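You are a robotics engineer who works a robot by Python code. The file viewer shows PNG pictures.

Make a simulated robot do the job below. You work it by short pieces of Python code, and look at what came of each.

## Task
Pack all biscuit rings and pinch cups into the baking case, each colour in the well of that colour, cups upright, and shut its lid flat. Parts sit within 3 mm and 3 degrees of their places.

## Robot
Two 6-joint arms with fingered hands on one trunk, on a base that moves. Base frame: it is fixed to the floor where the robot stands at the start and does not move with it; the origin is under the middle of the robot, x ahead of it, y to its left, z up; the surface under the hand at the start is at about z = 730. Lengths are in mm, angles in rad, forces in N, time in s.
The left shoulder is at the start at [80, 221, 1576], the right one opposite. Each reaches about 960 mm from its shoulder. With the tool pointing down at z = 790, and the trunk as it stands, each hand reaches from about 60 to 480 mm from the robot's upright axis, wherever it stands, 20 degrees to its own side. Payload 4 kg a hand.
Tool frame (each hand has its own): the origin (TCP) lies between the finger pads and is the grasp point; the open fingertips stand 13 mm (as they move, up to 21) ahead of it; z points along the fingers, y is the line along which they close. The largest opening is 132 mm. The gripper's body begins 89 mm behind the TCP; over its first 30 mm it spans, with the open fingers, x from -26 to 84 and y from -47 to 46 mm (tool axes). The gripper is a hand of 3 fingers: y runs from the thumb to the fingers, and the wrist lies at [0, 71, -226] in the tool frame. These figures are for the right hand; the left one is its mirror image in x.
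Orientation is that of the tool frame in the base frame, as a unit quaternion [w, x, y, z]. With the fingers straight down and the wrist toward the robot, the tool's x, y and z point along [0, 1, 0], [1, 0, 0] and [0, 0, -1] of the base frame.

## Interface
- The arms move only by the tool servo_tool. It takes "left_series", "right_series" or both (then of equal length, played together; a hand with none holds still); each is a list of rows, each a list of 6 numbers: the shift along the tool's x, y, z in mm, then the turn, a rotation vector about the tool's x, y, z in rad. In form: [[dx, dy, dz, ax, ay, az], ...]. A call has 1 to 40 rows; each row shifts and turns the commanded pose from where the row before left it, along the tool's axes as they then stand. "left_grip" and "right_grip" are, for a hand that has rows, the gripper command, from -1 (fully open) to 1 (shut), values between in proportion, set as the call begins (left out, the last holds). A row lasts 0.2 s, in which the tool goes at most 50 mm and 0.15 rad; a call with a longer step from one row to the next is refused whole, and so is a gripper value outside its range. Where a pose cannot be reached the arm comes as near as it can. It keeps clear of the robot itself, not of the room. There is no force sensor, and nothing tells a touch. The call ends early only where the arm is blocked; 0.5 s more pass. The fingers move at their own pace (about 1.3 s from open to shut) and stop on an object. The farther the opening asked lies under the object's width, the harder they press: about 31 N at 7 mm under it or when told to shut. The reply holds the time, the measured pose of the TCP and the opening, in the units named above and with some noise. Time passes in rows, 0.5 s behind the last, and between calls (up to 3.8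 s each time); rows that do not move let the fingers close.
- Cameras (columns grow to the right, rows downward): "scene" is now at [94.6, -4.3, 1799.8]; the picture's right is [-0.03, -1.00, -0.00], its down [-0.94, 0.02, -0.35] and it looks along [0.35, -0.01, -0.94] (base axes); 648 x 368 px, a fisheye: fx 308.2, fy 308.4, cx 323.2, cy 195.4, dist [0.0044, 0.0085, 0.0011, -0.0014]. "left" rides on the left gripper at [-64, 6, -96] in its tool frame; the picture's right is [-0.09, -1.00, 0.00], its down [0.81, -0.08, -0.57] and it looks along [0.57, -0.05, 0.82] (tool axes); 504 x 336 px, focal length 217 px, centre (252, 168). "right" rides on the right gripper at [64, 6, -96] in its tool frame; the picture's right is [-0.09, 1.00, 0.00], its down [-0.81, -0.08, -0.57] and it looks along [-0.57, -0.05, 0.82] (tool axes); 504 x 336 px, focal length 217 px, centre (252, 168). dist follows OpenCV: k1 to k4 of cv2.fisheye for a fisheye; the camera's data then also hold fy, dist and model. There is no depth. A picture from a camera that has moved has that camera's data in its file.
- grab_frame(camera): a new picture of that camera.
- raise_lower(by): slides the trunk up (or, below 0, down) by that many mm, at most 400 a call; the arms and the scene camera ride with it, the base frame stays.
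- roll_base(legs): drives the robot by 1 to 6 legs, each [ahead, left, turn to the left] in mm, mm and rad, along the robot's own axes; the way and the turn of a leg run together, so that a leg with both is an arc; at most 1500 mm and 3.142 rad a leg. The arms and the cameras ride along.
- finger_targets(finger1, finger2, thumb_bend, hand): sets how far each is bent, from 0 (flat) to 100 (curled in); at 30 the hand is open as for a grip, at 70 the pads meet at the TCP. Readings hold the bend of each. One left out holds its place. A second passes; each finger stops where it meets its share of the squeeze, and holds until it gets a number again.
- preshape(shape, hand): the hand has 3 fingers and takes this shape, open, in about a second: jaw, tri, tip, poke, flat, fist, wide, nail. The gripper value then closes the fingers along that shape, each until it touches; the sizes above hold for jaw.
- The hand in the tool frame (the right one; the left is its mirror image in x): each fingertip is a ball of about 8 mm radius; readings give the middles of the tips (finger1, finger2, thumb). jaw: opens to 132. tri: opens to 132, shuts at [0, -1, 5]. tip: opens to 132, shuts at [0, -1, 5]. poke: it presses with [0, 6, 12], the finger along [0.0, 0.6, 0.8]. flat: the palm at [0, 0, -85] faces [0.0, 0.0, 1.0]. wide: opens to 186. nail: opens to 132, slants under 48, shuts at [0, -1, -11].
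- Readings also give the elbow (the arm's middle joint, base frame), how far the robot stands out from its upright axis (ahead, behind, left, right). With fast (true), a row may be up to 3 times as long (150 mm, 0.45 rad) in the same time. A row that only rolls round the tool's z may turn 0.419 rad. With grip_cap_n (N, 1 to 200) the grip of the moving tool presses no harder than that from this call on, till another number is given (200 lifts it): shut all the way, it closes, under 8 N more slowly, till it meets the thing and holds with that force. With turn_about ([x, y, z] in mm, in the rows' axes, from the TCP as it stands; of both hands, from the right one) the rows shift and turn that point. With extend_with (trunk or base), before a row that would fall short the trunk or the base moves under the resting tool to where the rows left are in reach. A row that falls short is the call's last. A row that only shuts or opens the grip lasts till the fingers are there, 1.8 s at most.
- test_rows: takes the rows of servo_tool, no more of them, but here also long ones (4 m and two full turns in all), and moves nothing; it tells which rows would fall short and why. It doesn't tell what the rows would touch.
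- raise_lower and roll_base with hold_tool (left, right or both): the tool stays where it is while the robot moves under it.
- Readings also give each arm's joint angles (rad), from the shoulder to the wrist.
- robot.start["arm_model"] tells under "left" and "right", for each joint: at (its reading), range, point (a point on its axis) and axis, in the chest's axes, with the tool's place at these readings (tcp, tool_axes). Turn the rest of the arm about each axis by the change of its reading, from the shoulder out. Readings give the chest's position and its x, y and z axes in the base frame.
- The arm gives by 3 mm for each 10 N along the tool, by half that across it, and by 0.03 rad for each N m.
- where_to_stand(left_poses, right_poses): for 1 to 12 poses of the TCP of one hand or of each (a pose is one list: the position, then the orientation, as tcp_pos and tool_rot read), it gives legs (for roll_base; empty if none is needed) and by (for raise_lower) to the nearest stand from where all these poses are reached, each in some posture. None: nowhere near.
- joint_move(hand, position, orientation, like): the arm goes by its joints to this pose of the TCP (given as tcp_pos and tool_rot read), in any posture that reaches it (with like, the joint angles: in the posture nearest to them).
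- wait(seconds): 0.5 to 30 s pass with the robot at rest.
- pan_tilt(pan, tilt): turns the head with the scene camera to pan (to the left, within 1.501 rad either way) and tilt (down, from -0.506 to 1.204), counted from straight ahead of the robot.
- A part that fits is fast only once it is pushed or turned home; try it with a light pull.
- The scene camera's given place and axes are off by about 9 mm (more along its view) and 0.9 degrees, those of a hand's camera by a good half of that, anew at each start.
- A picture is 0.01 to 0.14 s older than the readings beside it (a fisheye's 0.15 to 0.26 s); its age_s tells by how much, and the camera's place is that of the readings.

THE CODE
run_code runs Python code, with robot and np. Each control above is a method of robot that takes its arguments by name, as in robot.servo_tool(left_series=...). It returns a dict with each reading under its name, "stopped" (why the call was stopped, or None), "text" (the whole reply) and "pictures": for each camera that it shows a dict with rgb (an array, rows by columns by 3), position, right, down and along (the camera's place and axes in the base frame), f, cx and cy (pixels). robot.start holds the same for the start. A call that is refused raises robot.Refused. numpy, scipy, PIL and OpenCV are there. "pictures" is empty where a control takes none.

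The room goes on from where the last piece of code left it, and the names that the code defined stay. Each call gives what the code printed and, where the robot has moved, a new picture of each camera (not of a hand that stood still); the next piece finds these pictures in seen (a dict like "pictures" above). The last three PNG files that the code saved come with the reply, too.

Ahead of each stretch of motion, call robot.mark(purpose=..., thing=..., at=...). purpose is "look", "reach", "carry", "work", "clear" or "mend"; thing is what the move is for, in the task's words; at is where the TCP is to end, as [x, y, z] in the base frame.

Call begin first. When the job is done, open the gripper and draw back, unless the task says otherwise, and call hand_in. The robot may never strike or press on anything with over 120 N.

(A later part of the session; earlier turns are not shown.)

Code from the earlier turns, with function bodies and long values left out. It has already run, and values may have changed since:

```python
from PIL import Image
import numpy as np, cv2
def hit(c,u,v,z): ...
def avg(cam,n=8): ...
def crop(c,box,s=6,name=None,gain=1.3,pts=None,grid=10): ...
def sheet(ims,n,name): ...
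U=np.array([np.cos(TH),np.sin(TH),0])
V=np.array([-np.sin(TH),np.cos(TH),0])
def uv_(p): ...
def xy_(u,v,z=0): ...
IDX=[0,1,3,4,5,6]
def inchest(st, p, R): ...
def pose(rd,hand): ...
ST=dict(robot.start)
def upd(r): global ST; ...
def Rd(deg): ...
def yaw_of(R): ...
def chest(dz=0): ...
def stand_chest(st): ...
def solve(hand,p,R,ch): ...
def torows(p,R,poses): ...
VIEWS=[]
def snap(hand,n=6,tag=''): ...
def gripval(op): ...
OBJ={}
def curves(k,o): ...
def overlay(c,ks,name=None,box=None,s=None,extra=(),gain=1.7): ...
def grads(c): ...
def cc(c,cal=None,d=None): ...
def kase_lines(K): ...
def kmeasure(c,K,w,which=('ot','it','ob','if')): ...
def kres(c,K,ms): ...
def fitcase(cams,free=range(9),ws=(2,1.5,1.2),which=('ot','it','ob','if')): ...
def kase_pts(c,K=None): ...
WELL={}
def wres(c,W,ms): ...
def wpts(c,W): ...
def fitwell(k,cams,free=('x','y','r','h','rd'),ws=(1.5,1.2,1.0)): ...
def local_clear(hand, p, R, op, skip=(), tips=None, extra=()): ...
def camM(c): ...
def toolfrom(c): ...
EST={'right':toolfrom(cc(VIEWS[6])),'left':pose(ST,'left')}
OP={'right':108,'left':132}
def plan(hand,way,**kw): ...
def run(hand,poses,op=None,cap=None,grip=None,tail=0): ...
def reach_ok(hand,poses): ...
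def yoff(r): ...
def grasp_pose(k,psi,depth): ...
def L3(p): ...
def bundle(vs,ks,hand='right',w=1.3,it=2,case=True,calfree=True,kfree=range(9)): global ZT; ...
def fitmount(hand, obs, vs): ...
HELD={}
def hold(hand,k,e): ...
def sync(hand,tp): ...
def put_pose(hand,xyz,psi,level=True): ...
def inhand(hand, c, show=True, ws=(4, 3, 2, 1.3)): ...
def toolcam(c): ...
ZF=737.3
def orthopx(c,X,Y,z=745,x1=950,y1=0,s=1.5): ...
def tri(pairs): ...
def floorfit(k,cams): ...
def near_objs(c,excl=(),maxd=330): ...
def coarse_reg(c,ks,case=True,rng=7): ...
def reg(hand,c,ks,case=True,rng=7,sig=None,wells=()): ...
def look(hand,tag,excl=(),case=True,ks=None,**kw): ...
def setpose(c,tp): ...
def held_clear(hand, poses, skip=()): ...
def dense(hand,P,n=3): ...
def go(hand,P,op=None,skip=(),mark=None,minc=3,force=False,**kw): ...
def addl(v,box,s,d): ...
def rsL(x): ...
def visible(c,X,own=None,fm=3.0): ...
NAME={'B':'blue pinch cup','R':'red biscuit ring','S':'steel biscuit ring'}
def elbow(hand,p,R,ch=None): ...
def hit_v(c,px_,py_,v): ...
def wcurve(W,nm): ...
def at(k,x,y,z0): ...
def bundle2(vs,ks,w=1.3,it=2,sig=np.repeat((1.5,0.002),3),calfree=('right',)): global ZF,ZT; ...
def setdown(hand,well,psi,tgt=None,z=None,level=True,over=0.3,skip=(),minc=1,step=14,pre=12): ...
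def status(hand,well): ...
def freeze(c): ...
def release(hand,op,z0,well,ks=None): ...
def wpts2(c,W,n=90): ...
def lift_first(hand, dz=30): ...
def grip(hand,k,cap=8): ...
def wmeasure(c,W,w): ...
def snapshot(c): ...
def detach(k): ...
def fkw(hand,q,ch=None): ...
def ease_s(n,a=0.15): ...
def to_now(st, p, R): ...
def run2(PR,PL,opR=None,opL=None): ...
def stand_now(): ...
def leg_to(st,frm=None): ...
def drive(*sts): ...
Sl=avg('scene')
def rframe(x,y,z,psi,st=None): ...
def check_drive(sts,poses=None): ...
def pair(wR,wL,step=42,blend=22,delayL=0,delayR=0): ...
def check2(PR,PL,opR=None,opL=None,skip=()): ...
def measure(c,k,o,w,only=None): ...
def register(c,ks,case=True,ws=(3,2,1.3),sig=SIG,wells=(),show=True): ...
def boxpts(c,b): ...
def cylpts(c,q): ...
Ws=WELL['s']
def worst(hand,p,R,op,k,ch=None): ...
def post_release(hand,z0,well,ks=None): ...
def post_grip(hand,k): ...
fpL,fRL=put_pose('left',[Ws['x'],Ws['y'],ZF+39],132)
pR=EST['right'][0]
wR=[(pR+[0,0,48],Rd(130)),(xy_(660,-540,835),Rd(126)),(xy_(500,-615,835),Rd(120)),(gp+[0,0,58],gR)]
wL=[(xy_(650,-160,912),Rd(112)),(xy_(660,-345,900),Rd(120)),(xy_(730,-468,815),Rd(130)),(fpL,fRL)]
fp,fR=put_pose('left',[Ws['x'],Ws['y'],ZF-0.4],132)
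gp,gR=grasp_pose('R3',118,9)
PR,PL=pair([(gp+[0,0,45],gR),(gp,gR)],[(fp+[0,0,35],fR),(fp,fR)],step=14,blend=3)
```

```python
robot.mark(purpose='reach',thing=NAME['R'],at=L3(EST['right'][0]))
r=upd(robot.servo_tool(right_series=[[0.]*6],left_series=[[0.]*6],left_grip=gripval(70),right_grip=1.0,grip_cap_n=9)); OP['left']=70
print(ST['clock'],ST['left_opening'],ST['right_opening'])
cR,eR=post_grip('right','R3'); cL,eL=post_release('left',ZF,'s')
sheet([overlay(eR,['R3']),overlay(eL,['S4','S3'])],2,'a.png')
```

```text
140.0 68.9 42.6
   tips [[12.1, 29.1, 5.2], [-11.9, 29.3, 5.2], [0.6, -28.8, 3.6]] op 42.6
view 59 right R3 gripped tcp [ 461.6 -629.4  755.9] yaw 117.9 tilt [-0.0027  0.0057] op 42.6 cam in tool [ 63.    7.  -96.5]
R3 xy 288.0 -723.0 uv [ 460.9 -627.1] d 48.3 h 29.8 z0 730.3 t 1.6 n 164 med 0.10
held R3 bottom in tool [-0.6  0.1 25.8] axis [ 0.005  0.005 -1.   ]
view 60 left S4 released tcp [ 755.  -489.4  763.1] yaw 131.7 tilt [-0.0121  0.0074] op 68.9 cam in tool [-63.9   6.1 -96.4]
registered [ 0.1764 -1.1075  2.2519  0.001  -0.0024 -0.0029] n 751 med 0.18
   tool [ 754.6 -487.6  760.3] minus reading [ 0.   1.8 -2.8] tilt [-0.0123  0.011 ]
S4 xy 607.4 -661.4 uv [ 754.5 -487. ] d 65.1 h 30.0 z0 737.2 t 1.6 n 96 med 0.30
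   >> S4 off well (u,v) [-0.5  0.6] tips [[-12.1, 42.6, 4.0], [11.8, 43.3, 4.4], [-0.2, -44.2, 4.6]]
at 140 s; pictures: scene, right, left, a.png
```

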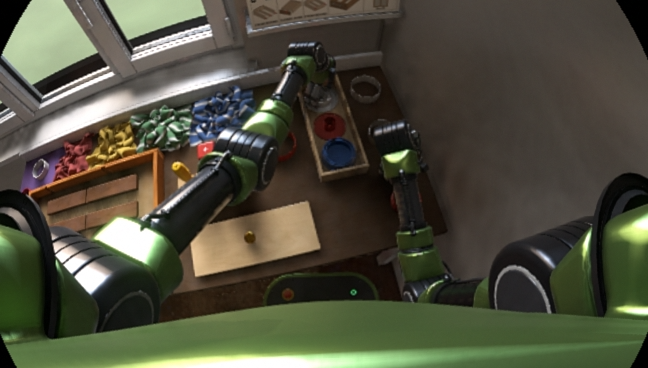

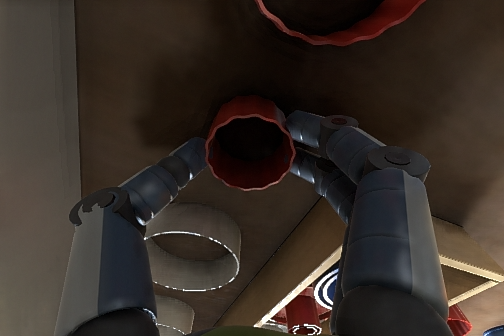

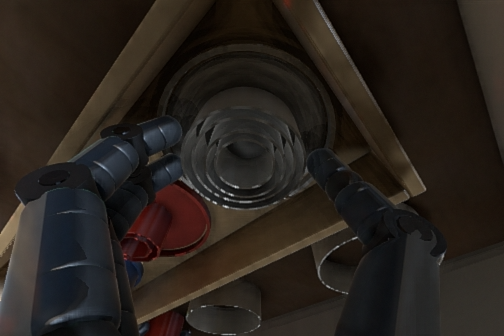

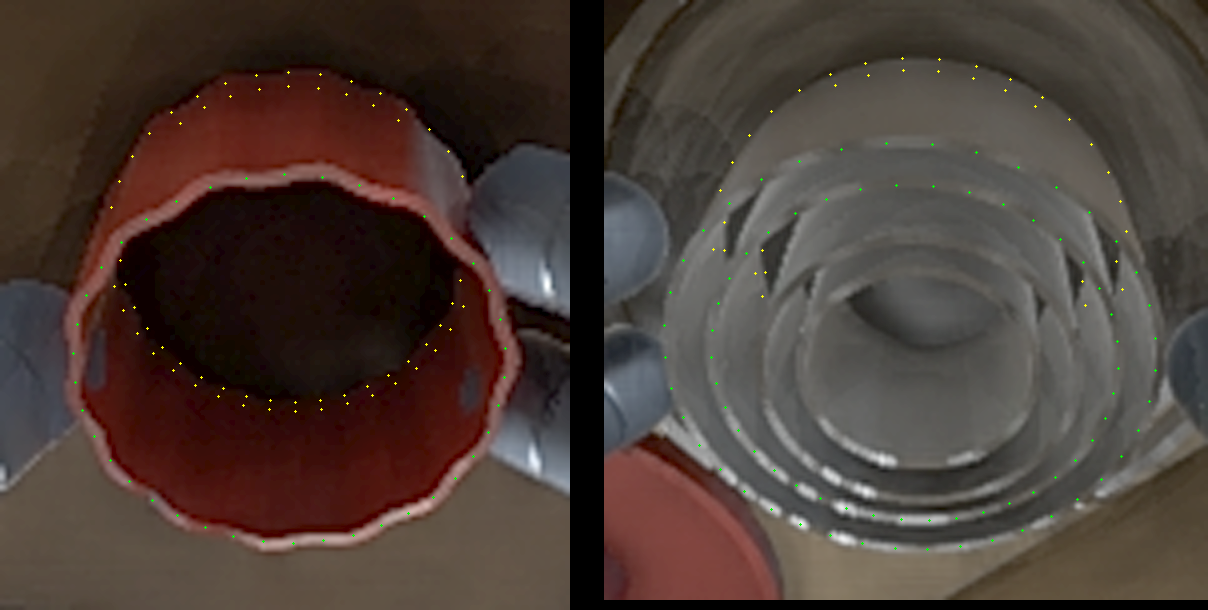

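```python
import time
t0=time.time()
def feas(hand,st,k,psis=range(60,200,10),op=None,depth=None):
    o=OBJ[k]; op=op or 2*o['r']+15; ch=stand_chest(st); out=[]
    for ps in psis:
        p,R=grasp_pose(k,ps,depth or (4 if k[0]=='B' else 8)); ms=[]
        for z in (0,70):
            q,m=solve(hand,p+[0,0,z],R,ch); ms.append(m)
            if m<0.08: break
        if min(ms)>=0.08: out.append((ps,round(min(ms),2)))
    return out
LC={}
for k in ('R5','R7','S6','B4'):
    o=OBJ[k]; op=2*o['r']+14; LC[k]={}
    for ps in range(60,200,10):
        p,R=grasp_pose(k,ps,4 if k[0]=='B' else 8); LC[k][ps]=local_clear('right',p,R,op,(k,))[0]
    print(k,LC[k])
Image.fromarray(cv2.resize(Sl['rgb'],None,fx=2,fy=2,interpolation=cv2.INTER_CUBIC)).save('a.png')
sheet([VIEWS[i]['rgb'] for i in (29,30,32,33)],2,'b.png')
print(time.time()-t0)
```

```text
R5 {60: ('trayF', -6.1), 70: ('trayF', -9.7), 80: ('trayF', -9.5), 90: ('trayF', -0.2), 100: ('trayF', 9.3), 110: ('trayF', 18.1), 120: ('trayF', 26.1), 130: ('S6', 23.8), 140: ('S6', 20.7), 150: ('S6', 20.4), 160: ('S6', 22.8), 170: ('S6', 27.6), 180: ('trayF', 32.9), 190: ('trayF', 25.0)}
R7 {60: ('trayL', 0.9), 70: ('trayL', -3.3), 80: ('trayL', -5.9), 90: ('trayL', -6.8), 100: ('trayL', -5.9), 110: ('trayL', -3.3), 120: ('trayL', 0.9), 130: ('trayL', 6.7), 140: ('trayL', 13.8), 150: ('trayL', 22.1), 160: ('trayL', 31.2), 170: ('trayin', 40.4), 180: ('trayin', 37.6), 190: ('trayin', 28.8)}
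S6 {60: ('upstand', 15.0), 70: ('upstand', 23.3), 80: ('upstand', 32.4), 90: ('upstand', 42.2), 100: ('R5', 40.1), 110: ('R5', 32.0), 120: ('upstand', 25.1), 130: ('upstand', 16.8), 140: ('upstand', 9.7), 150: ('upstand', 3.8), 160: ('upstand', -0.5), 170: ('upstand', -3.2), 180: ('upstand', -4.1), 190: ('upstand', -3.2)}
B4 {60: ('trayL', 6.0), 70: ('trayL', 1.8), 80: ('trayL', -0.8), 90: ('trayL', -1.7), 100: ('trayL', -0.8), 110: ('trayL', 1.8), 120: ('trayL', 6.0), 130: ('trayL', 11.7), 140: ('trayL', 18.7), 150: ('trayL', 26.8), 160: ('trayin', 35.5), 170: ('R7', 38.9), 180: ('R7', 38.0), 190: ('trayin', 33.0)}
0.8715023994445801
at 140 s; pictures: a.png, b.png
```

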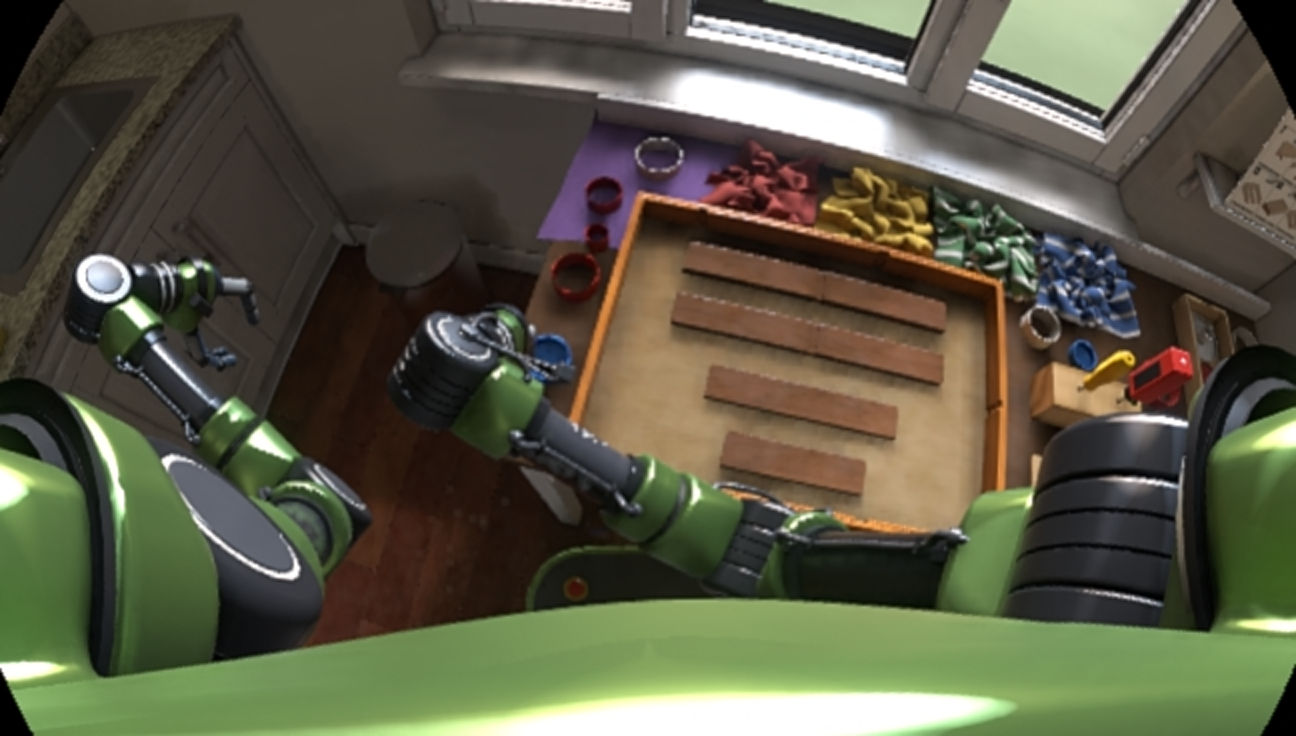

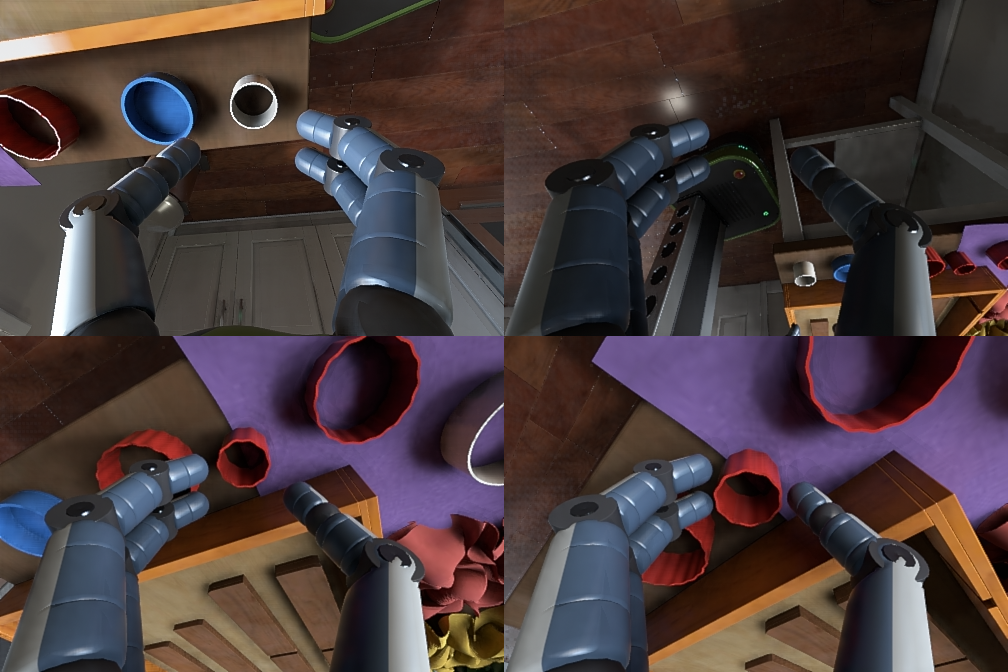

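```python
t0=time.time()
okps={k:[ps for ps,(n,d) in LC[k].items() if d>6] for k in LC}
res={}
for v in (340,400,460,520,580):
    for h in (-20,-10,0,10,20,30):
        st=(45 if abs(h)<15 else 20,v,h,1298); row={}
        for hand in ('right','left'):
            for k in ('R5','R7','S6','B4'):
                f=feas(hand,st,k,okps[k]); row[hand[0]+k]=f
        res[st]=row
        print(st,' '.join('%s:%s'%(n,('%d-%d(%.2f)'%(f[0][0],f[-1][0],max(m for _,m in f))) if f else '-') for n,f in row.items()))
print(time.time()-t0)
```

```text
(20, 340, -20, 1298) rR5:- rR7:- rS6:- rB4:- lR5:110-180(0.59) lR7:130-190(0.48) lS6:110-140(0.65) lB4:150-190(0.28)
(45, 340, -10, 1298) rR5:- rR7:- rS6:- rB4:- lR5:100-180(0.55) lR7:130-190(0.47) lS6:110-140(0.68) lB4:140-190(0.27)
(45, 340, 0, 1298) rR5:- rR7:- rS6:- rB4:180-190(0.65) lR5:100-180(0.61) lR7:130-180(0.48) lS6:140-140(0.45) lB4:140-190(0.31)
(45, 340, 10, 1298) rR5:- rR7:190-190(0.30) rS6:- rB4:150-190(0.58) lR5:100-180(0.69) lR7:130-180(0.52) lS6:- lB4:130-190(0.38)
(20, 340, 20, 1298) rR5:- rR7:170-190(0.69) rS6:- rB4:140-190(0.53) lR5:160-180(0.40) lR7:130-180(0.53) lS6:- lB4:130-180(0.47)
(20, 340, 30, 1298) rR5:- rR7:140-190(0.65) rS6:- rB4:150-190(0.46) lR5:- lR7:130-180(0.59) lS6:- lB4:130-180(0.50)
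(20, 400, -20, 1298) rR5:- rR7:- rS6:- rB4:180-190(0.48) lR5:100-180(0.55) lR7:130-180(0.46) lS6:100-140(0.67) lB4:140-190(0.23)
(45, 400, -10, 1298) rR5:- rR7:- rS6:- rB4:150-190(0.56) lR5:100-170(0.57) lR7:130-180(0.47) lS6:100-140(0.70) lB4:140-190(0.21)
(45, 400, 0, 1298) rR5:- rR7:180-190(0.61) rS6:- rB4:140-190(0.57) lR5:100-170(0.59) lR7:130-180(0.45) lS6:130-140(0.58) lB4:130-180(0.26)
(45, 400, 10, 1298) rR5:- rR7:150-190(0.70) rS6:- rB4:150-190(0.50) lR5:100-170(0.64) lR7:130-170(0.49) lS6:- lB4:130-180(0.33)
(20, 400, 20, 1298) rR5:- rR7:130-190(0.66) rS6:- rB4:150-190(0.47) lR5:140-170(0.50) lR7:130-170(0.55) lS6:- lB4:130-180(0.45)
(20, 400, 30, 1298) rR5:170-190(0.56) rR7:140-190(0.59) rS6:- rB4:160-190(0.41) lR5:- lR7:130-170(0.57) lS6:- lB4:130-170(0.47)
(20, 460, -20, 1298) rR5:- rR7:- rS6:- rB4:130-190(0.53) lR5:100-170(0.54) lR7:130-170(0.43) lS6:90-140(0.65) lB4:130-180(0.17)
(45, 460, -10, 1298) rR5:- rR7:160-190(0.68) rS6:- rB4:140-190(0.58) lR5:100-170(0.53) lR7:130-170(0.44) lS6:90-140(0.66) lB4:130-180(0.18)
(45, 460, 0, 1298) rR5:- rR7:140-190(0.64) rS6:- rB4:150-190(0.52) lR5:100-170(0.60) lR7:130-170(0.47) lS6:120-140(0.63) lB4:130-170(0.24)
(45, 460, 10, 1298) rR5:- rR7:130-190(0.61) rS6:- rB4:150-190(0.46) lR5:100-170(0.66) lR7:130-170(0.47) lS6:- lB4:130-170(0.31)
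(20, 460, 20, 1298) rR5:170-190(0.53) rR7:130-190(0.58) rS6:- rB4:160-190(0.43) lR5:130-170(0.54) lR7:130-170(0.53) lS6:- lB4:130-170(0.44)
(20, 460, 30, 1298) rR5:140-190(0.68) rR7:140-190(0.56) rS6:- rB4:160-190(0.39) lR5:- lR7:130-170(0.58) lS6:- lB4:130-170(0.46)
(20, 520, -20, 1298) rR5:- rR7:160-190(0.65) rS6:- rB4:130-190(0.58) lR5:100-160(0.55) lR7:130-170(0.42) lS6:80-140(0.68) lB4:130-160(0.14)
(45, 520, -10, 1298) rR5:- rR7:130-190(0.67) rS6:- rB4:140-190(0.54) lR5:100-160(0.56) lR7:130-160(0.43) lS6:90-140(0.71) lB4:130-190(0.14)
(45, 520, 0, 1298) rR5:- rR7:130-190(0.60) rS6:- rB4:150-190(0.49) lR5:100-190(0.57) lR7:130-190(0.49) lS6:120-140(0.55) lB4:130-190(0.21)
(45, 520, 10, 1298) rR5:150-190(0.64) rR7:130-190(0.53) rS6:- rB4:160-190(0.44) lR5:100-190(0.64) lR7:130-190(0.49) lS6:- lB4:130-190(0.30)
(20, 520, 20, 1298) rR5:140-190(0.71) rR7:140-190(0.51) rS6:- rB4:160-190(0.42) lR5:130-190(0.53) lR7:130-190(0.51) lS6:- lB4:130-190(0.45)
(20, 520, 30, 1298) rR5:110-190(0.64) rR7:140-190(0.48) rS6:140-140(0.45) rB4:160-190(0.39) lR5:- lR7:130-190(0.55) lS6:- lB4:130-190(0.49)
(20, 580, -20, 1298) rR5:- rR7:130-190(0.69) rS6:- rB4:130-190(0.54) lR5:100-190(0.52) lR7:130-190(0.42) lS6:90-140(0.66) lB4:130-190(0.11)
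(45, 580, -10, 1298) rR5:- rR7:130-190(0.58) rS6:- rB4:150-190(0.53) lR5:100-190(0.55) lR7:130-190(0.45) lS6:90-140(0.70) lB4:130-190(0.13)
(45, 580, 0, 1298) rR5:160-190(0.61) rR7:130-190(0.57) rS6:- rB4:150-190(0.48) lR5:100-190(0.62) lR7:130-190(0.48) lS6:130-140(0.47) lB4:130-190(0.21)
(45, 580, 10, 1298) rR5:120-190(0.68) rR7:140-190(0.52) rS6:- rB4:160-190(0.44) lR5:100-190(0.65) lR7:130-190(0.51) lS6:- lB4:130-190(0.31)
(20, 580, 20, 1298) rR5:110-190(0.63) rR7:140-190(0.51) rS6:- rB4:160-190(0.44) lR5:130-190(0.49) lR7:130-190(0.56) lS6:- lB4:130-190(0.48)
(20, 580, 30, 1298) rR5:110-190(0.59) rR7:140-190(0.49) rS6:120-140(0.58) rB4:160-190(0.38) lR5:- lR7:130-190(0.60) lS6:- lB4:130-190(0.50)
2.0334179401397705
at 140 s; pictures: none, as the robot has not moved
```

```python
s_=cc(Sl); l_=cc(VIEWS[30]); print(VIEWS[30]['base'], uv_(s_['position']))
crop(s_,(240,220,400,320),6,'a.png',1.8); crop(l_,(160,90,330,270),5,'b.png',1.8);
```

```text
[135.0, 467.6, -0.0] [  95.5  509.5 1529.4]
at 140 s; pictures: a.png, b.png
```

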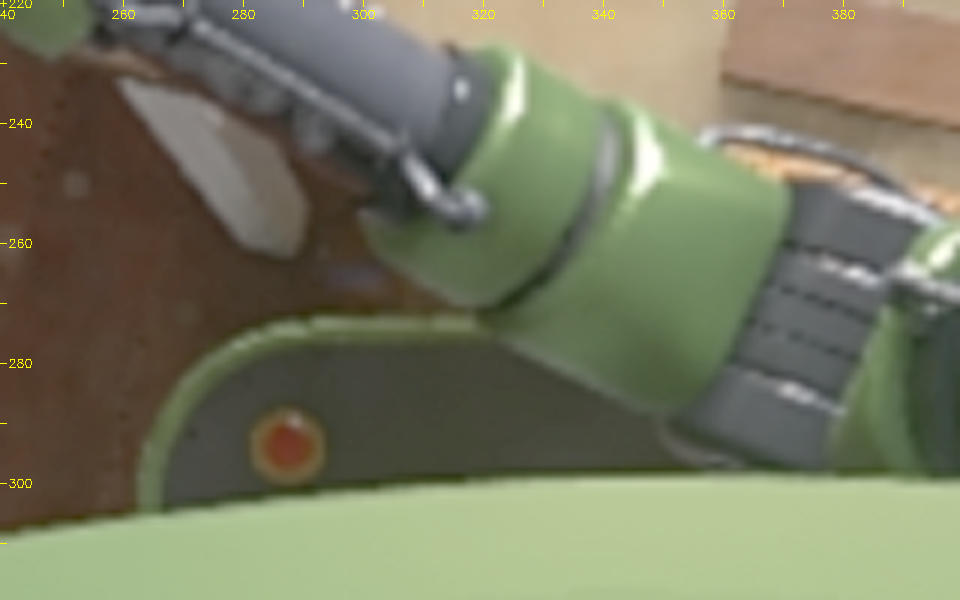

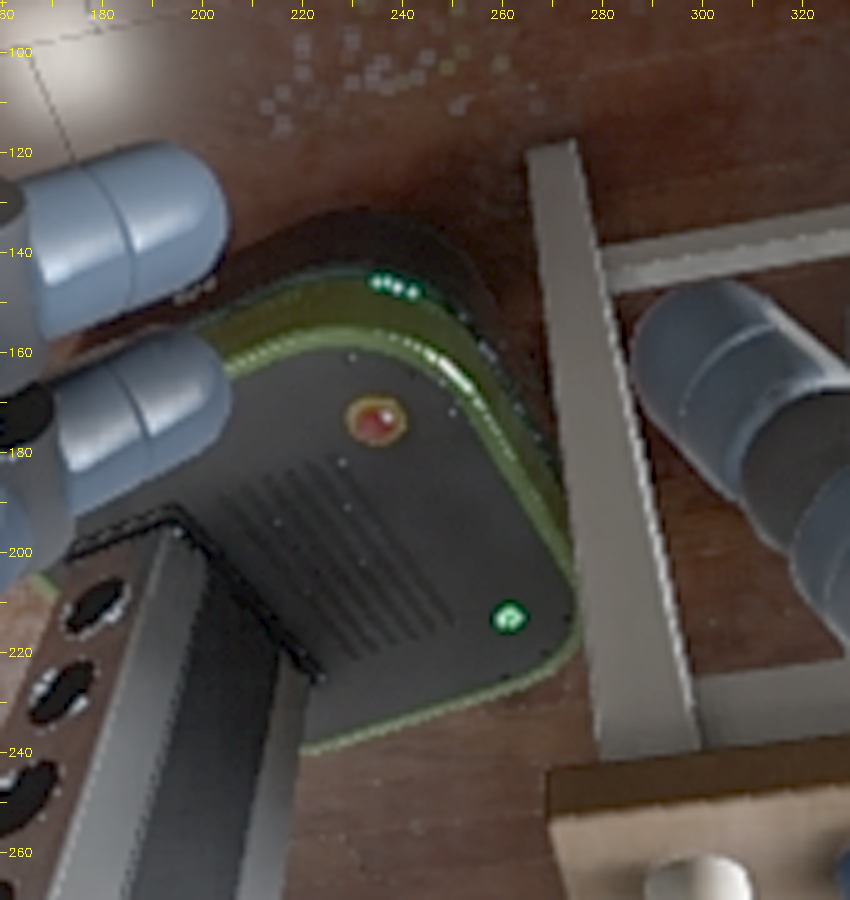

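```python
X,err=tri([(s_,np.array([287.3,293.3])),(l_,np.array([234.6,173.5]))]); print(uv_(X),err)
zb=X[2]-15; b0=np.array([135.0,467.6,0])
for q in ((263,300),(265,289),(271,280),(281,273.5),(295,272),(318,272)): print(q,(hit(s_,*q,zb)-b0).round())
for q in ((265,120),(275,118)): print('leg foot',uv_(hit(l_,*q,0)))
for q in ((279,260),(289,262),(290,254)): print('leg foot',uv_(hit(s_,*q,0)))
```

```text
[123.8 654.9 263.1] [0.4, 0.3]
(263, 300) [121. 239. 248.]
(265, 289) [167. 230. 248.]
(271, 280) [205. 205. 248.]
(281, 273.5) [233. 163. 248.]
(295, 272) [238. 104. 248.]
(318, 272) [236.   9. 248.]
leg foot [285.3 749.5   0. ]
leg foot [334.4 749.6   0. ]
leg foot [280.2 767.3   0. ]
leg foot [282.5 715.7   0. ]
leg foot [323.3 720.9   0. ]
at 140 s; pictures: none, as the robot has not moved
```

```python
def legclear(st):
    h=np.radians(st[2]); out=[]
    for q in ((283,716),(283,766),(333,716)):
        d=np.array(q)-st[:2]; x=d[0]*np.cos(h)+d[1]*np.sin(h); y=-d[0]*np.sin(h)+d[1]*np.cos(h); e=np.array([abs(x),abs(y)])-135
        out.append(np.linalg.norm(np.maximum(e,0))+min(e.max(),0)-120)
    return round(min(out))
for st in ((20,580,30),(10,590,28),(15,560,30),(15,570,33),(20,550,33),(10,610,25),(10,600,30),(15,590,26)):
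    st=st+(1298,); print(st,'leg',legclear(st),'rS6',feas('right',st,'S6',range(100,145,5)),'lB4',[p for p,m in feas('left',st,'B4',range(130,190,10))])
Wr=WELL['r']; pL=EST['left'][0]; pR=EST['right'][0]
fpR,fRR=put_pose('right',[Wr['x'],Wr['y'],ZF+39],125)
LT=rframe(312,120,850,140); print(uv_(LT[0]),yaw_of(LT[1]))
wL=[(pL+[0,0,48],Rd(131)),(xy_(690,-440,840),Rd(126)),(xy_(500,-370,850),Rd(122)),LT]
wR=[(pR+[0,0,72],Rd(118)),(xy_(570,-545,828),Rd(122)),(fpR+[0,0,14],fRR),(fpR,fRR)]
for dl in (3,5):
    PR,PL=pair(wR,wL,delayR=dl); ok=check2(PR,PL,skip=('S4','S3','S7','S5'))
```

```text
(20, 580, 30, 1298) leg 41 rS6 [(115, np.float64(0.38)), (120, np.float64(0.42)), (125, np.float64(0.46)), (130, np.float64(0.5)), (135, np.float64(0.54)), (140, np.float64(0.58))] lB4 [130, 140, 150, 180]
(10, 590, 28, 1298) leg 45 rS6 [(125, np.float64(0.41)), (130, np.float64(0.52)), (135, np.float64(0.58)), (140, np.float64(0.62))] lB4 [130, 140, 150, 180]
(15, 560, 30, 1298) leg 55 rS6 [(125, np.float64(0.39)), (130, np.float64(0.5)), (135, np.float64(0.56)), (140, np.float64(0.6))] lB4 [130, 140, 150]
(15, 570, 33, 1298) leg 49 rS6 [(110, np.float64(0.3)), (115, np.float64(0.37)), (120, np.float64(0.41)), (125, np.float64(0.45)), (130, np.float64(0.49)), (135, np.float64(0.53)), (140, np.float64(0.57))] lB4 [130, 140, 150]
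(20, 550, 33, 1298) leg 56 rS6 [(115, np.float64(0.36)), (120, np.float64(0.4)), (125, np.float64(0.44)), (130, np.float64(0.48)), (135, np.float64(0.52)), (140, np.float64(0.56))] lB4 [130, 140, 150, 160]
(10, 610, 25, 1298) leg 37 rS6 [(125, np.float64(0.34)), (130, np.float64(0.47)), (135, np.float64(0.55)), (140, np.float64(0.62))] lB4 [130, 140, 150, 180]
(10, 600, 30, 1298) leg 39 rS6 [(115, np.float64(0.4)), (120, np.float64(0.44)), (125, np.float64(0.48)), (130, np.float64(0.52)), (135, np.float64(0.56)), (140, np.float64(0.6))] lB4 [130, 140, 150, 180]
(15, 590, 26, 1298) leg 41 rS6 [(125, np.float64(0.34)), (130, np.float64(0.47)), (135, np.float64(0.56)), (140, np.float64(0.62))] lB4 [130, 140, 150, 180]
[ 382.2 -264.9  850. ] 127.89999999999998
right n 16 joint margin 0.34 max step 0.11 [('table', (13, 2)), ('other', (60, 9)), ('rwall', (62, 0)), ('ledge', (143, 14)), ('board', (162, 14))]
   finger clearance ('R6', 24.5) held (8.9, 'R4', 47)
left n 16 joint margin 0.04 max step 0.23 [('table', (23, 0)), ('ledge', (34, 2)), ('redtool', (48, 13)), ('other', (60, 9)), ('knob', (66, 15))]
   finger clearance ('lside', 4.6) held (99,)
every row is in reach
right n 16 joint margin 0.34 max step 0.13 [('table', (13, 4)), ('rwall', (62, 0)), ('other', (80, 9)), ('ledge', (143, 14)), ('board', (162, 14))]
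   finger clearance ('R6', 24.5) held (8.9, 'R4', 47)
left n 16 joint margin 0.04 max step 0.23 [('table', (23, 0)), ('ledge', (34, 2)), ('redtool', (48, 13)), ('knob', (66, 15)), ('board', (67, 2))]
   finger clearance ('lside', 4.6) held (99,)
every row is in reach
at 140 s; pictures: scene
```

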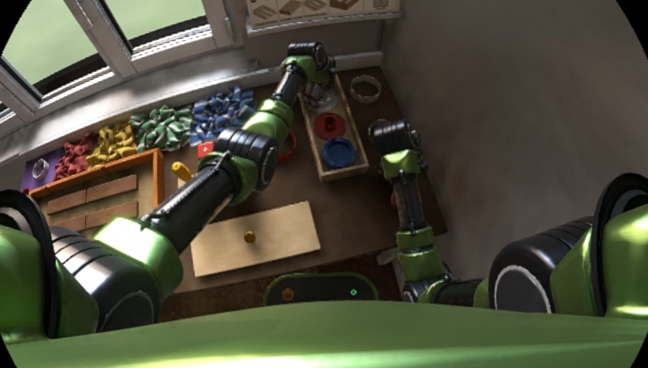

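```python
print([round(solve('left',p,R,chest())[1],2) for p,R in PL])
for x,y,ps in ((312,120,140),(312,120,155),(312,80,140),(312,60,150),(312,40,135),(312,90,160)):
    p,R=rframe(x,y,850,ps); q,m=solve('left',p,R,chest()); print(x,y,ps,round(m,2),q[IDX].round(2),elbow('left',p,R)[0])
ST2=(20,555,33,1298)
for ps in (130,140,150):
    p,R=grasp_pose('B4',ps,4); pp,RR=to_now(ST2,p+[0,0,60],R); print(ps,'robot frame',inchest(ST2,p,R)[0].round(),solve('left',p,R,stand_chest(ST2))[1],robot.test_rows(left_series=torows(*EST['left'],[LT,(pp,RR),(pp-[0,0,60],RR)]))['text'].split('\n')[0])
```

```text
[np.float64(0.26), np.float64(0.25), np.float64(0.24), np.float64(0.26), np.float64(0.28), np.float64(0.27), np.float64(0.25), np.float64(0.24), np.float64(0.23), np.float64(0.22), np.float64(0.2), np.float64(0.19), np.float64(0.16), np.float64(0.09), np.float64(0.05), np.float64(0.04)]
312 120 140 0.04 [-0.3  -0.45  2.52  0.25 -1.42  2.79] [ -47.  261. -355.]
312 120 155 -0.11 [-0.4  -0.46  2.53  0.02 -1.37  3.11] [ -47.  275. -353.]
312 80 140 0.04 [-0.49 -0.4   2.49  0.13 -1.41  2.96] [ -21.  275. -361.]
312 60 150 -0.05 [-0.63 -0.37  2.47 -0.07 -1.41 -3.05] [  -4.  281. -364.]
312 40 135 0.0 [-0.62 -0.33  2.44  0.11 -1.42  3.  ] [   7.  272. -367.]
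312 90 160 0.06 [-0.57 -0.41  2.5  -0.14 -1.4  -2.95] [ -22.  285. -359.]
130 robot frame [ 411.  -74. -545.] 0.6521645142352561 every row is in reach
140 robot frame [ 411.  -74. -545.] 0.509770626694956 every row is in reach
150 robot frame [ 411.  -74. -545.] 0.31614357017065675 every row is in reach
at 140 s; pictures: scene
```

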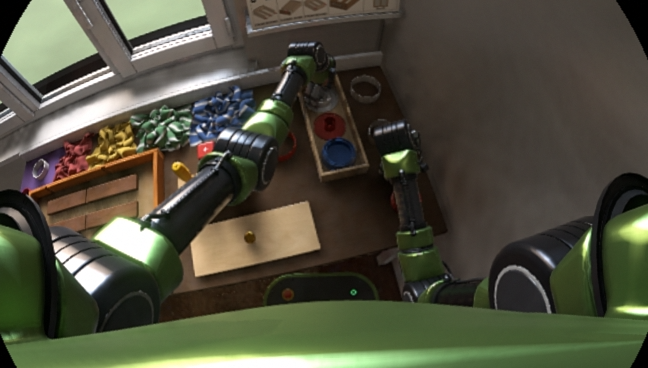

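```python
LT=rframe(335,85,845,122); print(uv_(LT[0]),yaw_of(LT[1]))
wL=[(pL+[0,0,48],Rd(131)),(xy_(690,-440,840),Rd(126)),(xy_(520,-360,848),Rd(116)),LT]
PR,PL=pair(wR,wL,delayR=5); ok=check2(PR,PL,skip=('S4','S3','S7','S5'))
print([round(float(solve('left',p,R,chest())[1]),2) for p,R in PL])
RT=(xy_(650,-520,905),Rd(120))
check_drive([ST2],{'right':RT,'left':LT})
```

```text
[ 397.4 -303.9  845. ] 109.89999999999998
right n 16 joint margin 0.34 max step 0.13 [('table', (13, 4)), ('rwall', (62, 0)), ('other', (72, 13)), ('ledge', (143, 14)), ('board', (162, 14))]
   finger clearance ('R6', 24.5) held (8.9, 'R4', 47)
left n 16 joint margin 0.15 max step 0.21 [('table', (22, 0)), ('ledge', (35, 2)), ('redtool', (55, 5)), ('board', (66, 2)), ('block', (67, 12))]
   finger clearance ('lside', 4.6) held (99,)
every row is in reach
[0.27, 0.25, 0.24, 0.26, 0.28, 0.29, 0.3, 0.32, 0.33, 0.35, 0.36, 0.35, 0.26, 0.19, 0.16, 0.15]
drive right [('redtool', 6), ('yeltool', 34), ('ledge', 60), ('board', 82)]
drive left [('redtool', -12), ('yeltool', -4), ('block', 25), ('trayR', 47)]
base u max 124
at 140 s; pictures: scene
```

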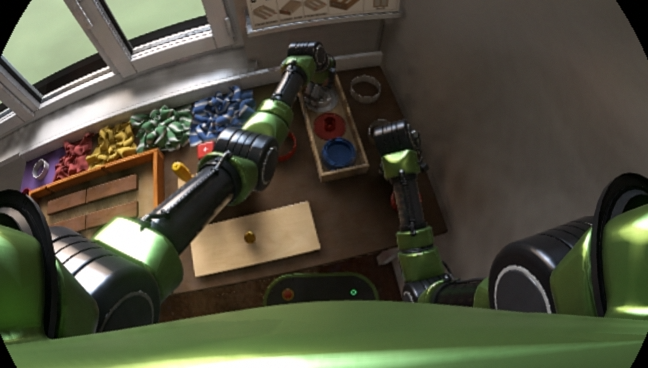

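```python
for mid in ((15,120,10,1298),(20,60,0,1298),(5,150,8,1298)):
  for RT in ((xy_(650,-520,905),Rd(120)),(xy_(690,-540,925),Rd(112)),(xy_(660,-540,950),Rd(112))):
    print(mid,uv_(RT[0]),solve('right',*RT,chest())[1],elbow('right',*RT)[0]); check_drive([mid,ST2],{'right':RT,'left':LT})
```

```text
(15, 120, 10, 1298) [ 650. -520.  905.] 0.2554032133256152 [ 285. -136. -302.]
drive right [('redtool', 39), ('yeltool', 74), ('trayR', 93), ('trayF', 93)]
drive left [('redtool', 3), ('yeltool', 23), ('trayR', 47), ('trayN', 47)]
base u max 59
(15, 120, 10, 1298) [ 690. -540.  925.] 0.23614507798442053 [ 326. -131. -267.]
drive right [('redtool', 46), ('ledge', 66), ('board', 78), ('yeltool', 81)]
drive left [('redtool', 3), ('yeltool', 23), ('trayR', 47), ('trayN', 47)]
base u max 59
(15, 120, 10, 1298) [ 660. -540.  950.] 0.14118023726377094 [ 313. -134. -279.]
drive right [('redtool', 50), ('yeltool', 85), ('ledge', 96), ('board', 107)]
drive left [('redtool', 3), ('yeltool', 23), ('trayR', 47), ('trayN', 47)]
base u max 59
(20, 60, 0, 1298) [ 650. -520.  905.] 0.2554032133256152 [ 285. -136. -302.]
drive right [('redtool', 46), ('yeltool', 73), ('trayR', 93), ('trayF', 93)]
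drive left [('redtool', 8), ('yeltool', 29), ('trayR', 47), ('trayN', 47)]
base u max 56
(20, 60, 0, 1298) [ 690. -540.  925.] 0.23614507798442053 [ 326. -131. -267.]
drive right [('redtool', 53), ('ledge', 87), ('yeltool', 90), ('board', 95)]
drive left [('redtool', 8), ('yeltool', 29), ('trayR', 47), ('trayN', 47)]
base u max 56
(20, 60, 0, 1298) [ 660. -540.  950.] 0.14118023726377094 [ 313. -134. -279.]
drive right [('redtool', 60), ('yeltool', 97), ('ledge', 117), ('board', 125)]
drive left [('redtool', 8), ('yeltool', 29), ('trayR', 47), ('trayN', 47)]
base u max 56
(5, 150, 8, 1298) [ 650. -520.  905.] 0.2554032133256152 [ 285. -136. -302.]
drive right [('redtool', 41), ('yeltool', 77), ('trayR', 93), ('trayF', 93)]
drive left [('redtool', 6), ('yeltool', 25), ('trayR', 47), ('trayN', 47)]
base u max 56
(5, 150, 8, 1298) [ 690. -540.  925.] 0.23614507798442053 [ 326. -131. -267.]
drive right [('redtool', 49), ('ledge', 74), ('board', 84), ('yeltool', 84)]
drive left [('redtool', 6), ('yeltool', 25), ('trayR', 47), ('trayN', 47)]
base u max 56
(5, 150, 8, 1298) [ 660. -540.  950.] 0.14118023726377094 [ 313. -134. -279.]
drive right [('redtool', 53), ('yeltool', 89), ('ledge', 103), ('board', 114)]
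drive left [('redtool', 6), ('yeltool', 25), ('trayR', 47), ('trayN', 47)]
base u max 56
at 140 s; pictures: none, as the robot has not moved
```

```python
MID2=(5,60,0,1298); RT=(xy_(680,-540,915),Rd(114))
for x,y,z,ps in ((312,85,828,125),(312,60,828,120),(305,40,828,118),(310,50,835,115)):
    LT=rframe(x,y,z,ps); print((x,y,z,ps),round(solve('left',*LT,chest())[1],2)); check_drive([MID2,ST2],{'right':RT,'left':LT})
    wL=[(pL+[0,0,48],Rd(131)),(xy_(690,-440,840),Rd(126)),(xy_(520,-370,845),Rd(116)),LT]
    PR,PL=pair(wR,wL,delayR=5); ok=check2(PR,PL,skip=('S4','S3','S7','S5'))
```

```text
(312, 85, 828, 125) 0.13
drive right [('redtool', 55), ('yeltool', 92), ('ledge', 101), ('trayR', 103)]
drive left [('trayR', 30), ('trayN', 30), ('trayL', 32), ('redtool', 35)]
base u max 52
right n 16 joint margin 0.34 max step 0.13 [('table', (13, 4)), ('rwall', (62, 0)), ('other', (80, 12)), ('ledge', (143, 14)), ('board', (162, 14))]
   finger clearance ('R6', 24.5) held (8.9, 'R4', 47)
left n 16 joint margin 0.13 max step 0.22 [('table', (23, 0)), ('ledge', (34, 2)), ('redtool', (55, 4)), ('knob', (58, 15)), ('board', (67, 2))]
   finger clearance ('lside', 4.6) held (99,)
every row is in reach
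(312, 60, 828, 120) 0.16
drive right [('redtool', 55), ('yeltool', 92), ('ledge', 101), ('trayR', 103)]
drive left [('trayR', 30), ('trayN', 30), ('trayL', 32), ('redtool', 39)]
base u max 52
right n 16 joint margin 0.34 max step 0.13 [('table', (13, 4)), ('rwall', (62, 0)), ('other', (63, 13)), ('ledge', (143, 14)), ('board', (162, 14))]
   finger clearance ('R6', 24.5) held (8.9, 'R4', 47)
left n 16 joint margin 0.16 max step 0.22 [('table', (22, 0)), ('ledge', (35, 2)), ('redtool', (56, 4)), ('other', (63, 13)), ('board', (67, 2))]
   finger clearance ('lside', 4.6) held (99,)
every row is in reach
(305, 40, 828, 118) 0.17
drive right [('redtool', 55), ('yeltool', 92), ('ledge', 101), ('trayR', 103)]
drive left [('trayR', 30), ('trayN', 30), ('trayL', 32), ('knob', 43)]
base u max 52
right n 16 joint margin 0.34 max step 0.13 [('table', (13, 4)), ('other', (49, 14)), ('rwall', (62, 0)), ('ledge', (143, 14)), ('board', (162, 14))]
   finger clearance ('R6', 24.5) held (8.9, 'R4', 47)
left n 16 joint margin 0.17 max step 0.22 [('table', (23, 0)), ('ledge', (34, 2)), ('other', (49, 14)), ('redtool', (55, 4)), ('board', (67, 2))]
   finger clearance ('lside', 4.6) held (99,)
every row is in reach
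(310, 50, 835, 115) 0.16
drive right [('redtool', 55), ('yeltool', 92), ('ledge', 101), ('trayR', 103)]
drive left [('trayR', 37), ('trayN', 37), ('trayL', 39), ('redtool', 41)]
base u max 52
right n 16 joint margin 0.34 max step 0.13 [('table', (13, 4)), ('other', (53, 13)), ('rwall', (62, 0)), ('ledge', (143, 14)), ('board', (162, 14))]
   finger clearance ('R6', 24.5) held (8.9, 'R4', 47)
left n 16 joint margin 0.16 max step 0.22 [('table', (23, 0)), ('ledge', (35, 2)), ('other', (53, 13)), ('redtool', (55, 4)), ('board', (67, 2))]
   finger clearance ('lside', 4.6) held (99,)
every row is in reach
at 140 s; pictures: scene
```

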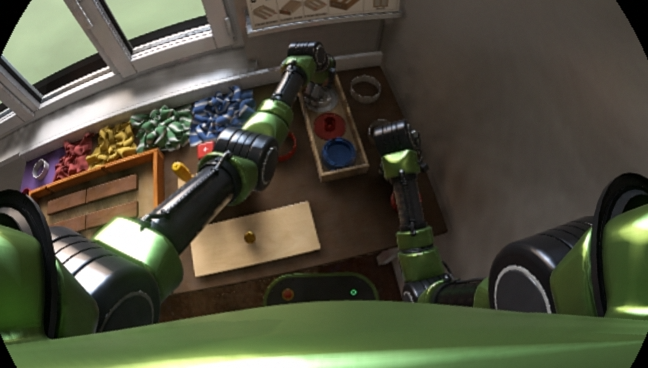

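```python
LT=rframe(312,65,832,120)
wL=[(pL+[0,0,48],Rd(131)),(xy_(690,-440,840),Rd(126)),(xy_(520,-370,845),Rd(116)),LT]
PR,PL=pair(wR,wL,delayR=5)
if check2(PR,PL,skip=('S4','S3','S7','S5')):
    robot.mark(purpose='carry',thing=NAME['R'],at=L3(fpR-[0,0,39]))
    run2(PR,PL)
    cR,eR=look('right','R3 over R6',wells=tuple('brs')); status('right','r')
    cL=snap('left',tag='left travel2')
    overlay(eR,['R3','R6','R4'],name='a.png')
```

```text
right n 16 joint margin 0.34 max step 0.13 [('table', (13, 4)), ('rwall', (62, 0)), ('other', (65, 13)), ('ledge', (143, 14)), ('board', (162, 14))]
   finger clearance ('R6', 24.5) held (8.9, 'R4', 47)
left n 16 joint margin 0.15 max step 0.22 [('table', (22, 0)), ('ledge', (35, 2)), ('redtool', (56, 4)), ('other', (65, 13)), ('board', (67, 2))]
   finger clearance ('lside', 4.6) held (99,)
every row is in reach
right t 144.4 at [ 646.7 -487.9  801.9] yaw 124.9 read-plan [ 0.8 -1.3 -0.1] [-0.006 -0.005 -0.002] op 41.3 chest z 1297.8
left t 144.4 at [ 370.1 -319.5  835. ] yaw 108.0 read-plan [-0.8 -0.7  3. ] [-0.004  0.006  0.002] op 69.0 chest z 1297.8
view 61 right R3 over R6 tcp [ 646.7 -487.9  801.9] yaw 124.9 tilt [-0.0016 -0.0023] op 41.3 cam in tool [ 63.5   5.8 -95.3]
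registered [ 0.5638  0.0573 -0.7863  0.0004  0.0006 -0.0001] n 957 med 0.12
   tool [ 645.9 -486.6  802.2] minus reading [-0.4  1.5  0.3] tilt [-0.     -0.0037]
    R3 off well (u,v,z) [ 0.5  0.1 39.2] axis [-0.006  0.007  1.   ]
view 62 left left travel2 tcp [ 370.1 -319.5  835. ] yaw 108.0 tilt [-0.0059 -0.0042] op 69.0 cam in tool [-63.2   5.3 -94.1]
at 144 s; pictures: scene, right, left, a.png
```

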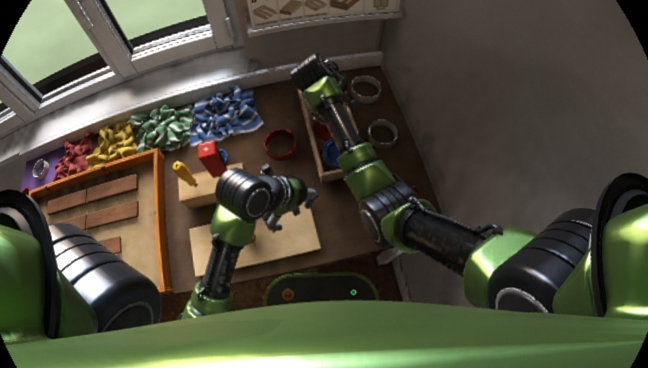

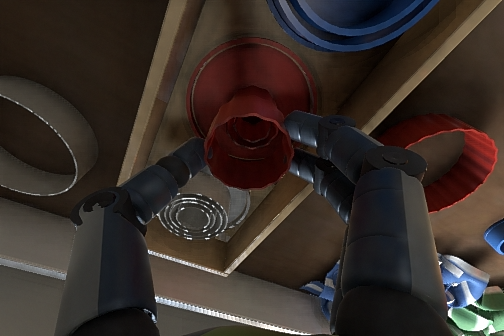

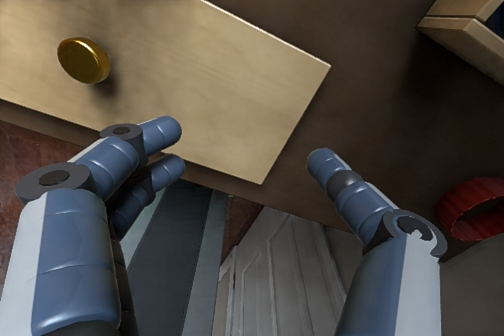

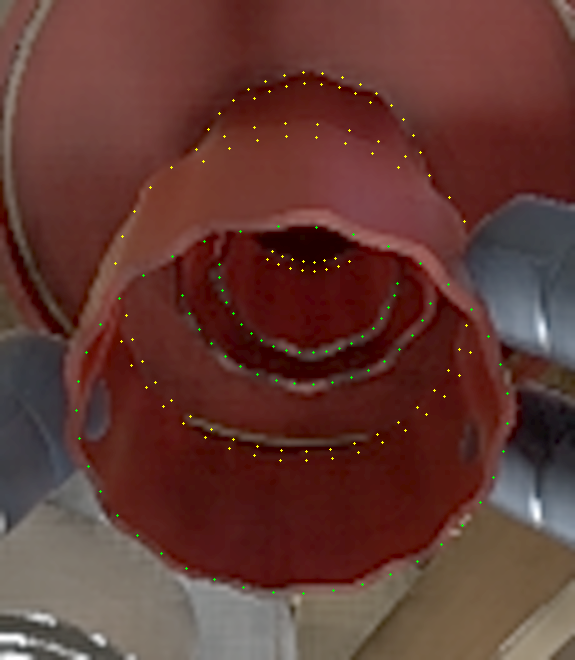

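```python
tgt=np.array([Wr['x'],Wr['y']])+(-0.2*U+0.2*V)[:2]
if setdown('right','r',125,tgt=tgt,skip=('R4','R6'),pre=7,over=0.4):
    cR,eR=look('right','R3 down',wells=tuple('brs'),excl=('R4','R6')); status('right','r'); print(ST['right_fingertips'])
    overlay(eR,['R3','R6','R4'],name='a.png')
```

```text
right n 5 joint margin 0.49 max step 0.03 [('table', (19, 4)), ('other', (63, 4)), ('ledge', (145, 0)), ('rwall', (145, 4)), ('cloth', (161, 4))]
   finger clearance ('lside', 8.7) held clearance (32.9, 'lside', 0)
every row is in reach
right t 145.8 at [ 647.  -488.9  763.5] yaw 125.0 read-plan [ 1.  -2.5  0.9] [ 0.006 -0.001 -0.   ] op 41.3 chest z 1297.9
view 63 right R3 down tcp [ 647.  -488.9  763.5] yaw 125.0 tilt [-0.0057  0.0091] op 41.3 cam in tool [ 64.5   7.  -94.7]
registered [ 0.2031  0.7713 -0.4811  0.0019 -0.     -0.0004] n 920 med 0.18
   tool [ 645.4 -487.3  763.3] minus reading [-1.2  2.  -0.2] tilt [-0.0067  0.0088]
    R3 off well (u,v,z) [-0.3 -0.3  0.3] axis [ 0.    -0.005  1.   ]
[[12.2, 28.1, 4.5], [-11.3, 27.8, 5.0], [-0.1, -29.9, 4.3]]
at 146 s; pictures: scene, right, a.png
```

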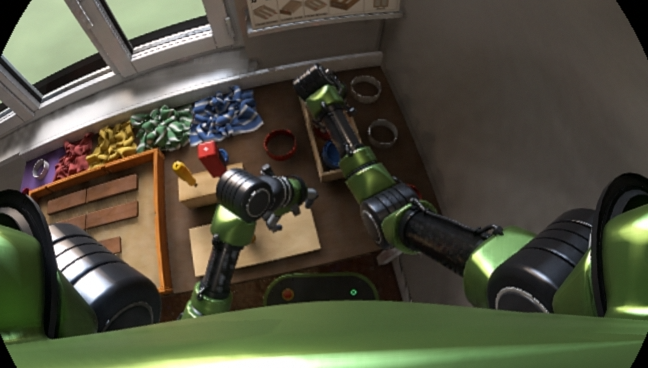

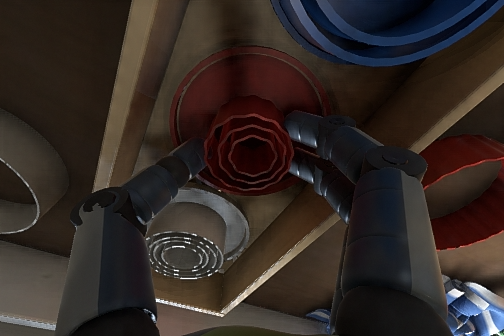

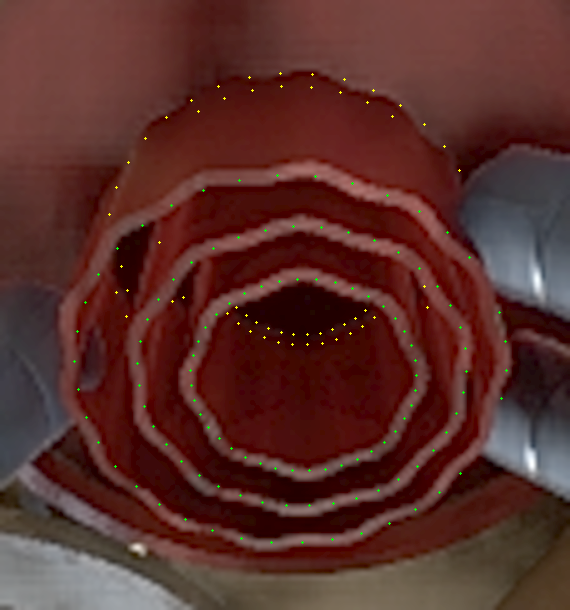

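```python
cR,eR=release('right',56,ZF,'r')
RT=(xy_(680,-540,915),Rd(114)); pR=EST['right'][0]
P=plan('right',[(pR+[0,0,55],Rd(124)),RT],step=42,blend=22)
if go('right',P,skip=('R3','R6','R4'),mark=('clear',NAME['R'],RT[0])):
    EST['left']=pose(ST,'left'); check_drive([MID2,ST2])
    cR=snap('right',tag='right travel2'); print(uv_(ST['right_elbow']),uv_(ST['left_elbow']),ST['stands out'])
```

```text
right t 146.9 at [ 646.9 -488.8  763.2] yaw 125.0 read-plan [ 1.1 -1.9 -0.1] [ 0.    -0.001  0.002] op 55.2 chest z 1297.8
view 64 right R3 released tcp [ 646.9 -488.8  763.2] yaw 125.0 tilt [-0.0057  0.0091] op 55.2 cam in tool [ 64.7   6.9 -94.7]
registered [ 0.3055  0.7573 -0.4526  0.0017 -0.0003 -0.0004] n 1100 med 0.16
   tool [ 645.2 -487.3  763. ] minus reading [-1.3  1.9 -0.2] tilt [-0.0061  0.0085]
R3 xy 502.1 -634.3 uv [ 645.8 -487.2] d 48.3 h 29.8 z0 737.2 t 1.6 n 109 med 0.13
   >> R3 off well (u,v) [-0.  -0.8] tips [[12.1, 36.3, 4.6], [-12.4, 35.7, 3.8], [0.6, -36.9, 4.4]]
right n 7 joint margin 0.26 max step 0.07 [('table', (31, 0)), ('other', (65, 0)), ('ledge', (110, 6)), ('board', (120, 6)), ('rwall', (145, 6))]
   finger clearance ('lside', 7.2) held clearance (99,)
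every row is in reach
right t 148.8 at [ 680.5 -540.8  914. ] yaw 113.9 read-plan [ 0.3 -0.9 -1. ] [-0.004 -0.    -0.002] op 55.5 chest z 1297.8
drive right [('redtool', 55), ('yeltool', 92), ('ledge', 101), ('board', 111)]
drive left [('trayR', 37), ('trayN', 37), ('redtool', 38), ('trayL', 39)]
base u max 52
view 65 right right travel2 tcp [ 680.5 -540.8  914. ] yaw 113.9 tilt [ 0.0003 -0.004 ] op 55.5 cam in tool [ 64.3   6.  -95.1]
[ 331.3 -518.8 1017.1] [ 92.7 -55.2 935.4] [716.0, 290.0, 338.0, 312.0]
at 149 s; pictures: scene, right
```

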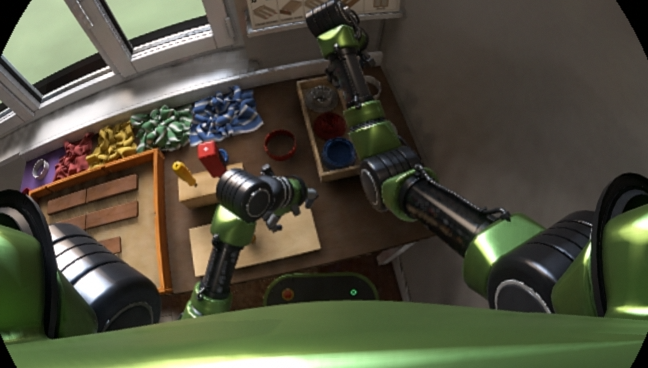

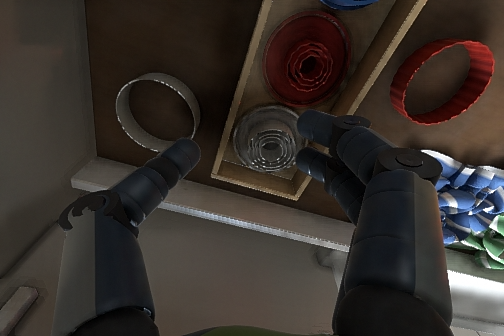

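```python
gp,gR=grasp_pose('S6',125,8)
robot.mark(purpose='reach',thing=NAME['S'],at=L3(gp))
r=drive(MID2,ST2); print(r['stopped'],legclear(stand_now()))
Sl2=avg('scene',6); Sl2['hand']='scene'
cR=snap('right',tag='right far station'); cL=snap('left',tag='left far station')
sheet([overlay(cc(cR),['R5','R7','S6','B4'],box=(0,0,504,336),s=1),overlay(cc(cL),['R5','R7','S6','B4'],box=(0,0,504,336),s=1)],2,'a.png')
```

```text
legs [[-86.61 370.44   0.21]
 [157.13 476.92   0.58]] -> stand (np.float64(15.7), np.float64(556.1), 32.6, 1297.0) t 153.9
right [621.4 844.5 915.3] yaw 159.0
left [245.9 780.7 833.5] yaw 152.9
None 56
view 66 right right far station tcp [621.4 844.5 915.3] yaw 159.0 tilt [ 0.0027 -0.0009] op 55.5 cam in tool [ 63.4   5.7 -95.4]
view 67 left left far station tcp [245.9 780.7 833.5] yaw 152.9 tilt [ 0.0006 -0.0063] op 69.0 cam in tool [-64.3   6.  -94.6]
at 154 s; pictures: scene, right, left, a.png
```

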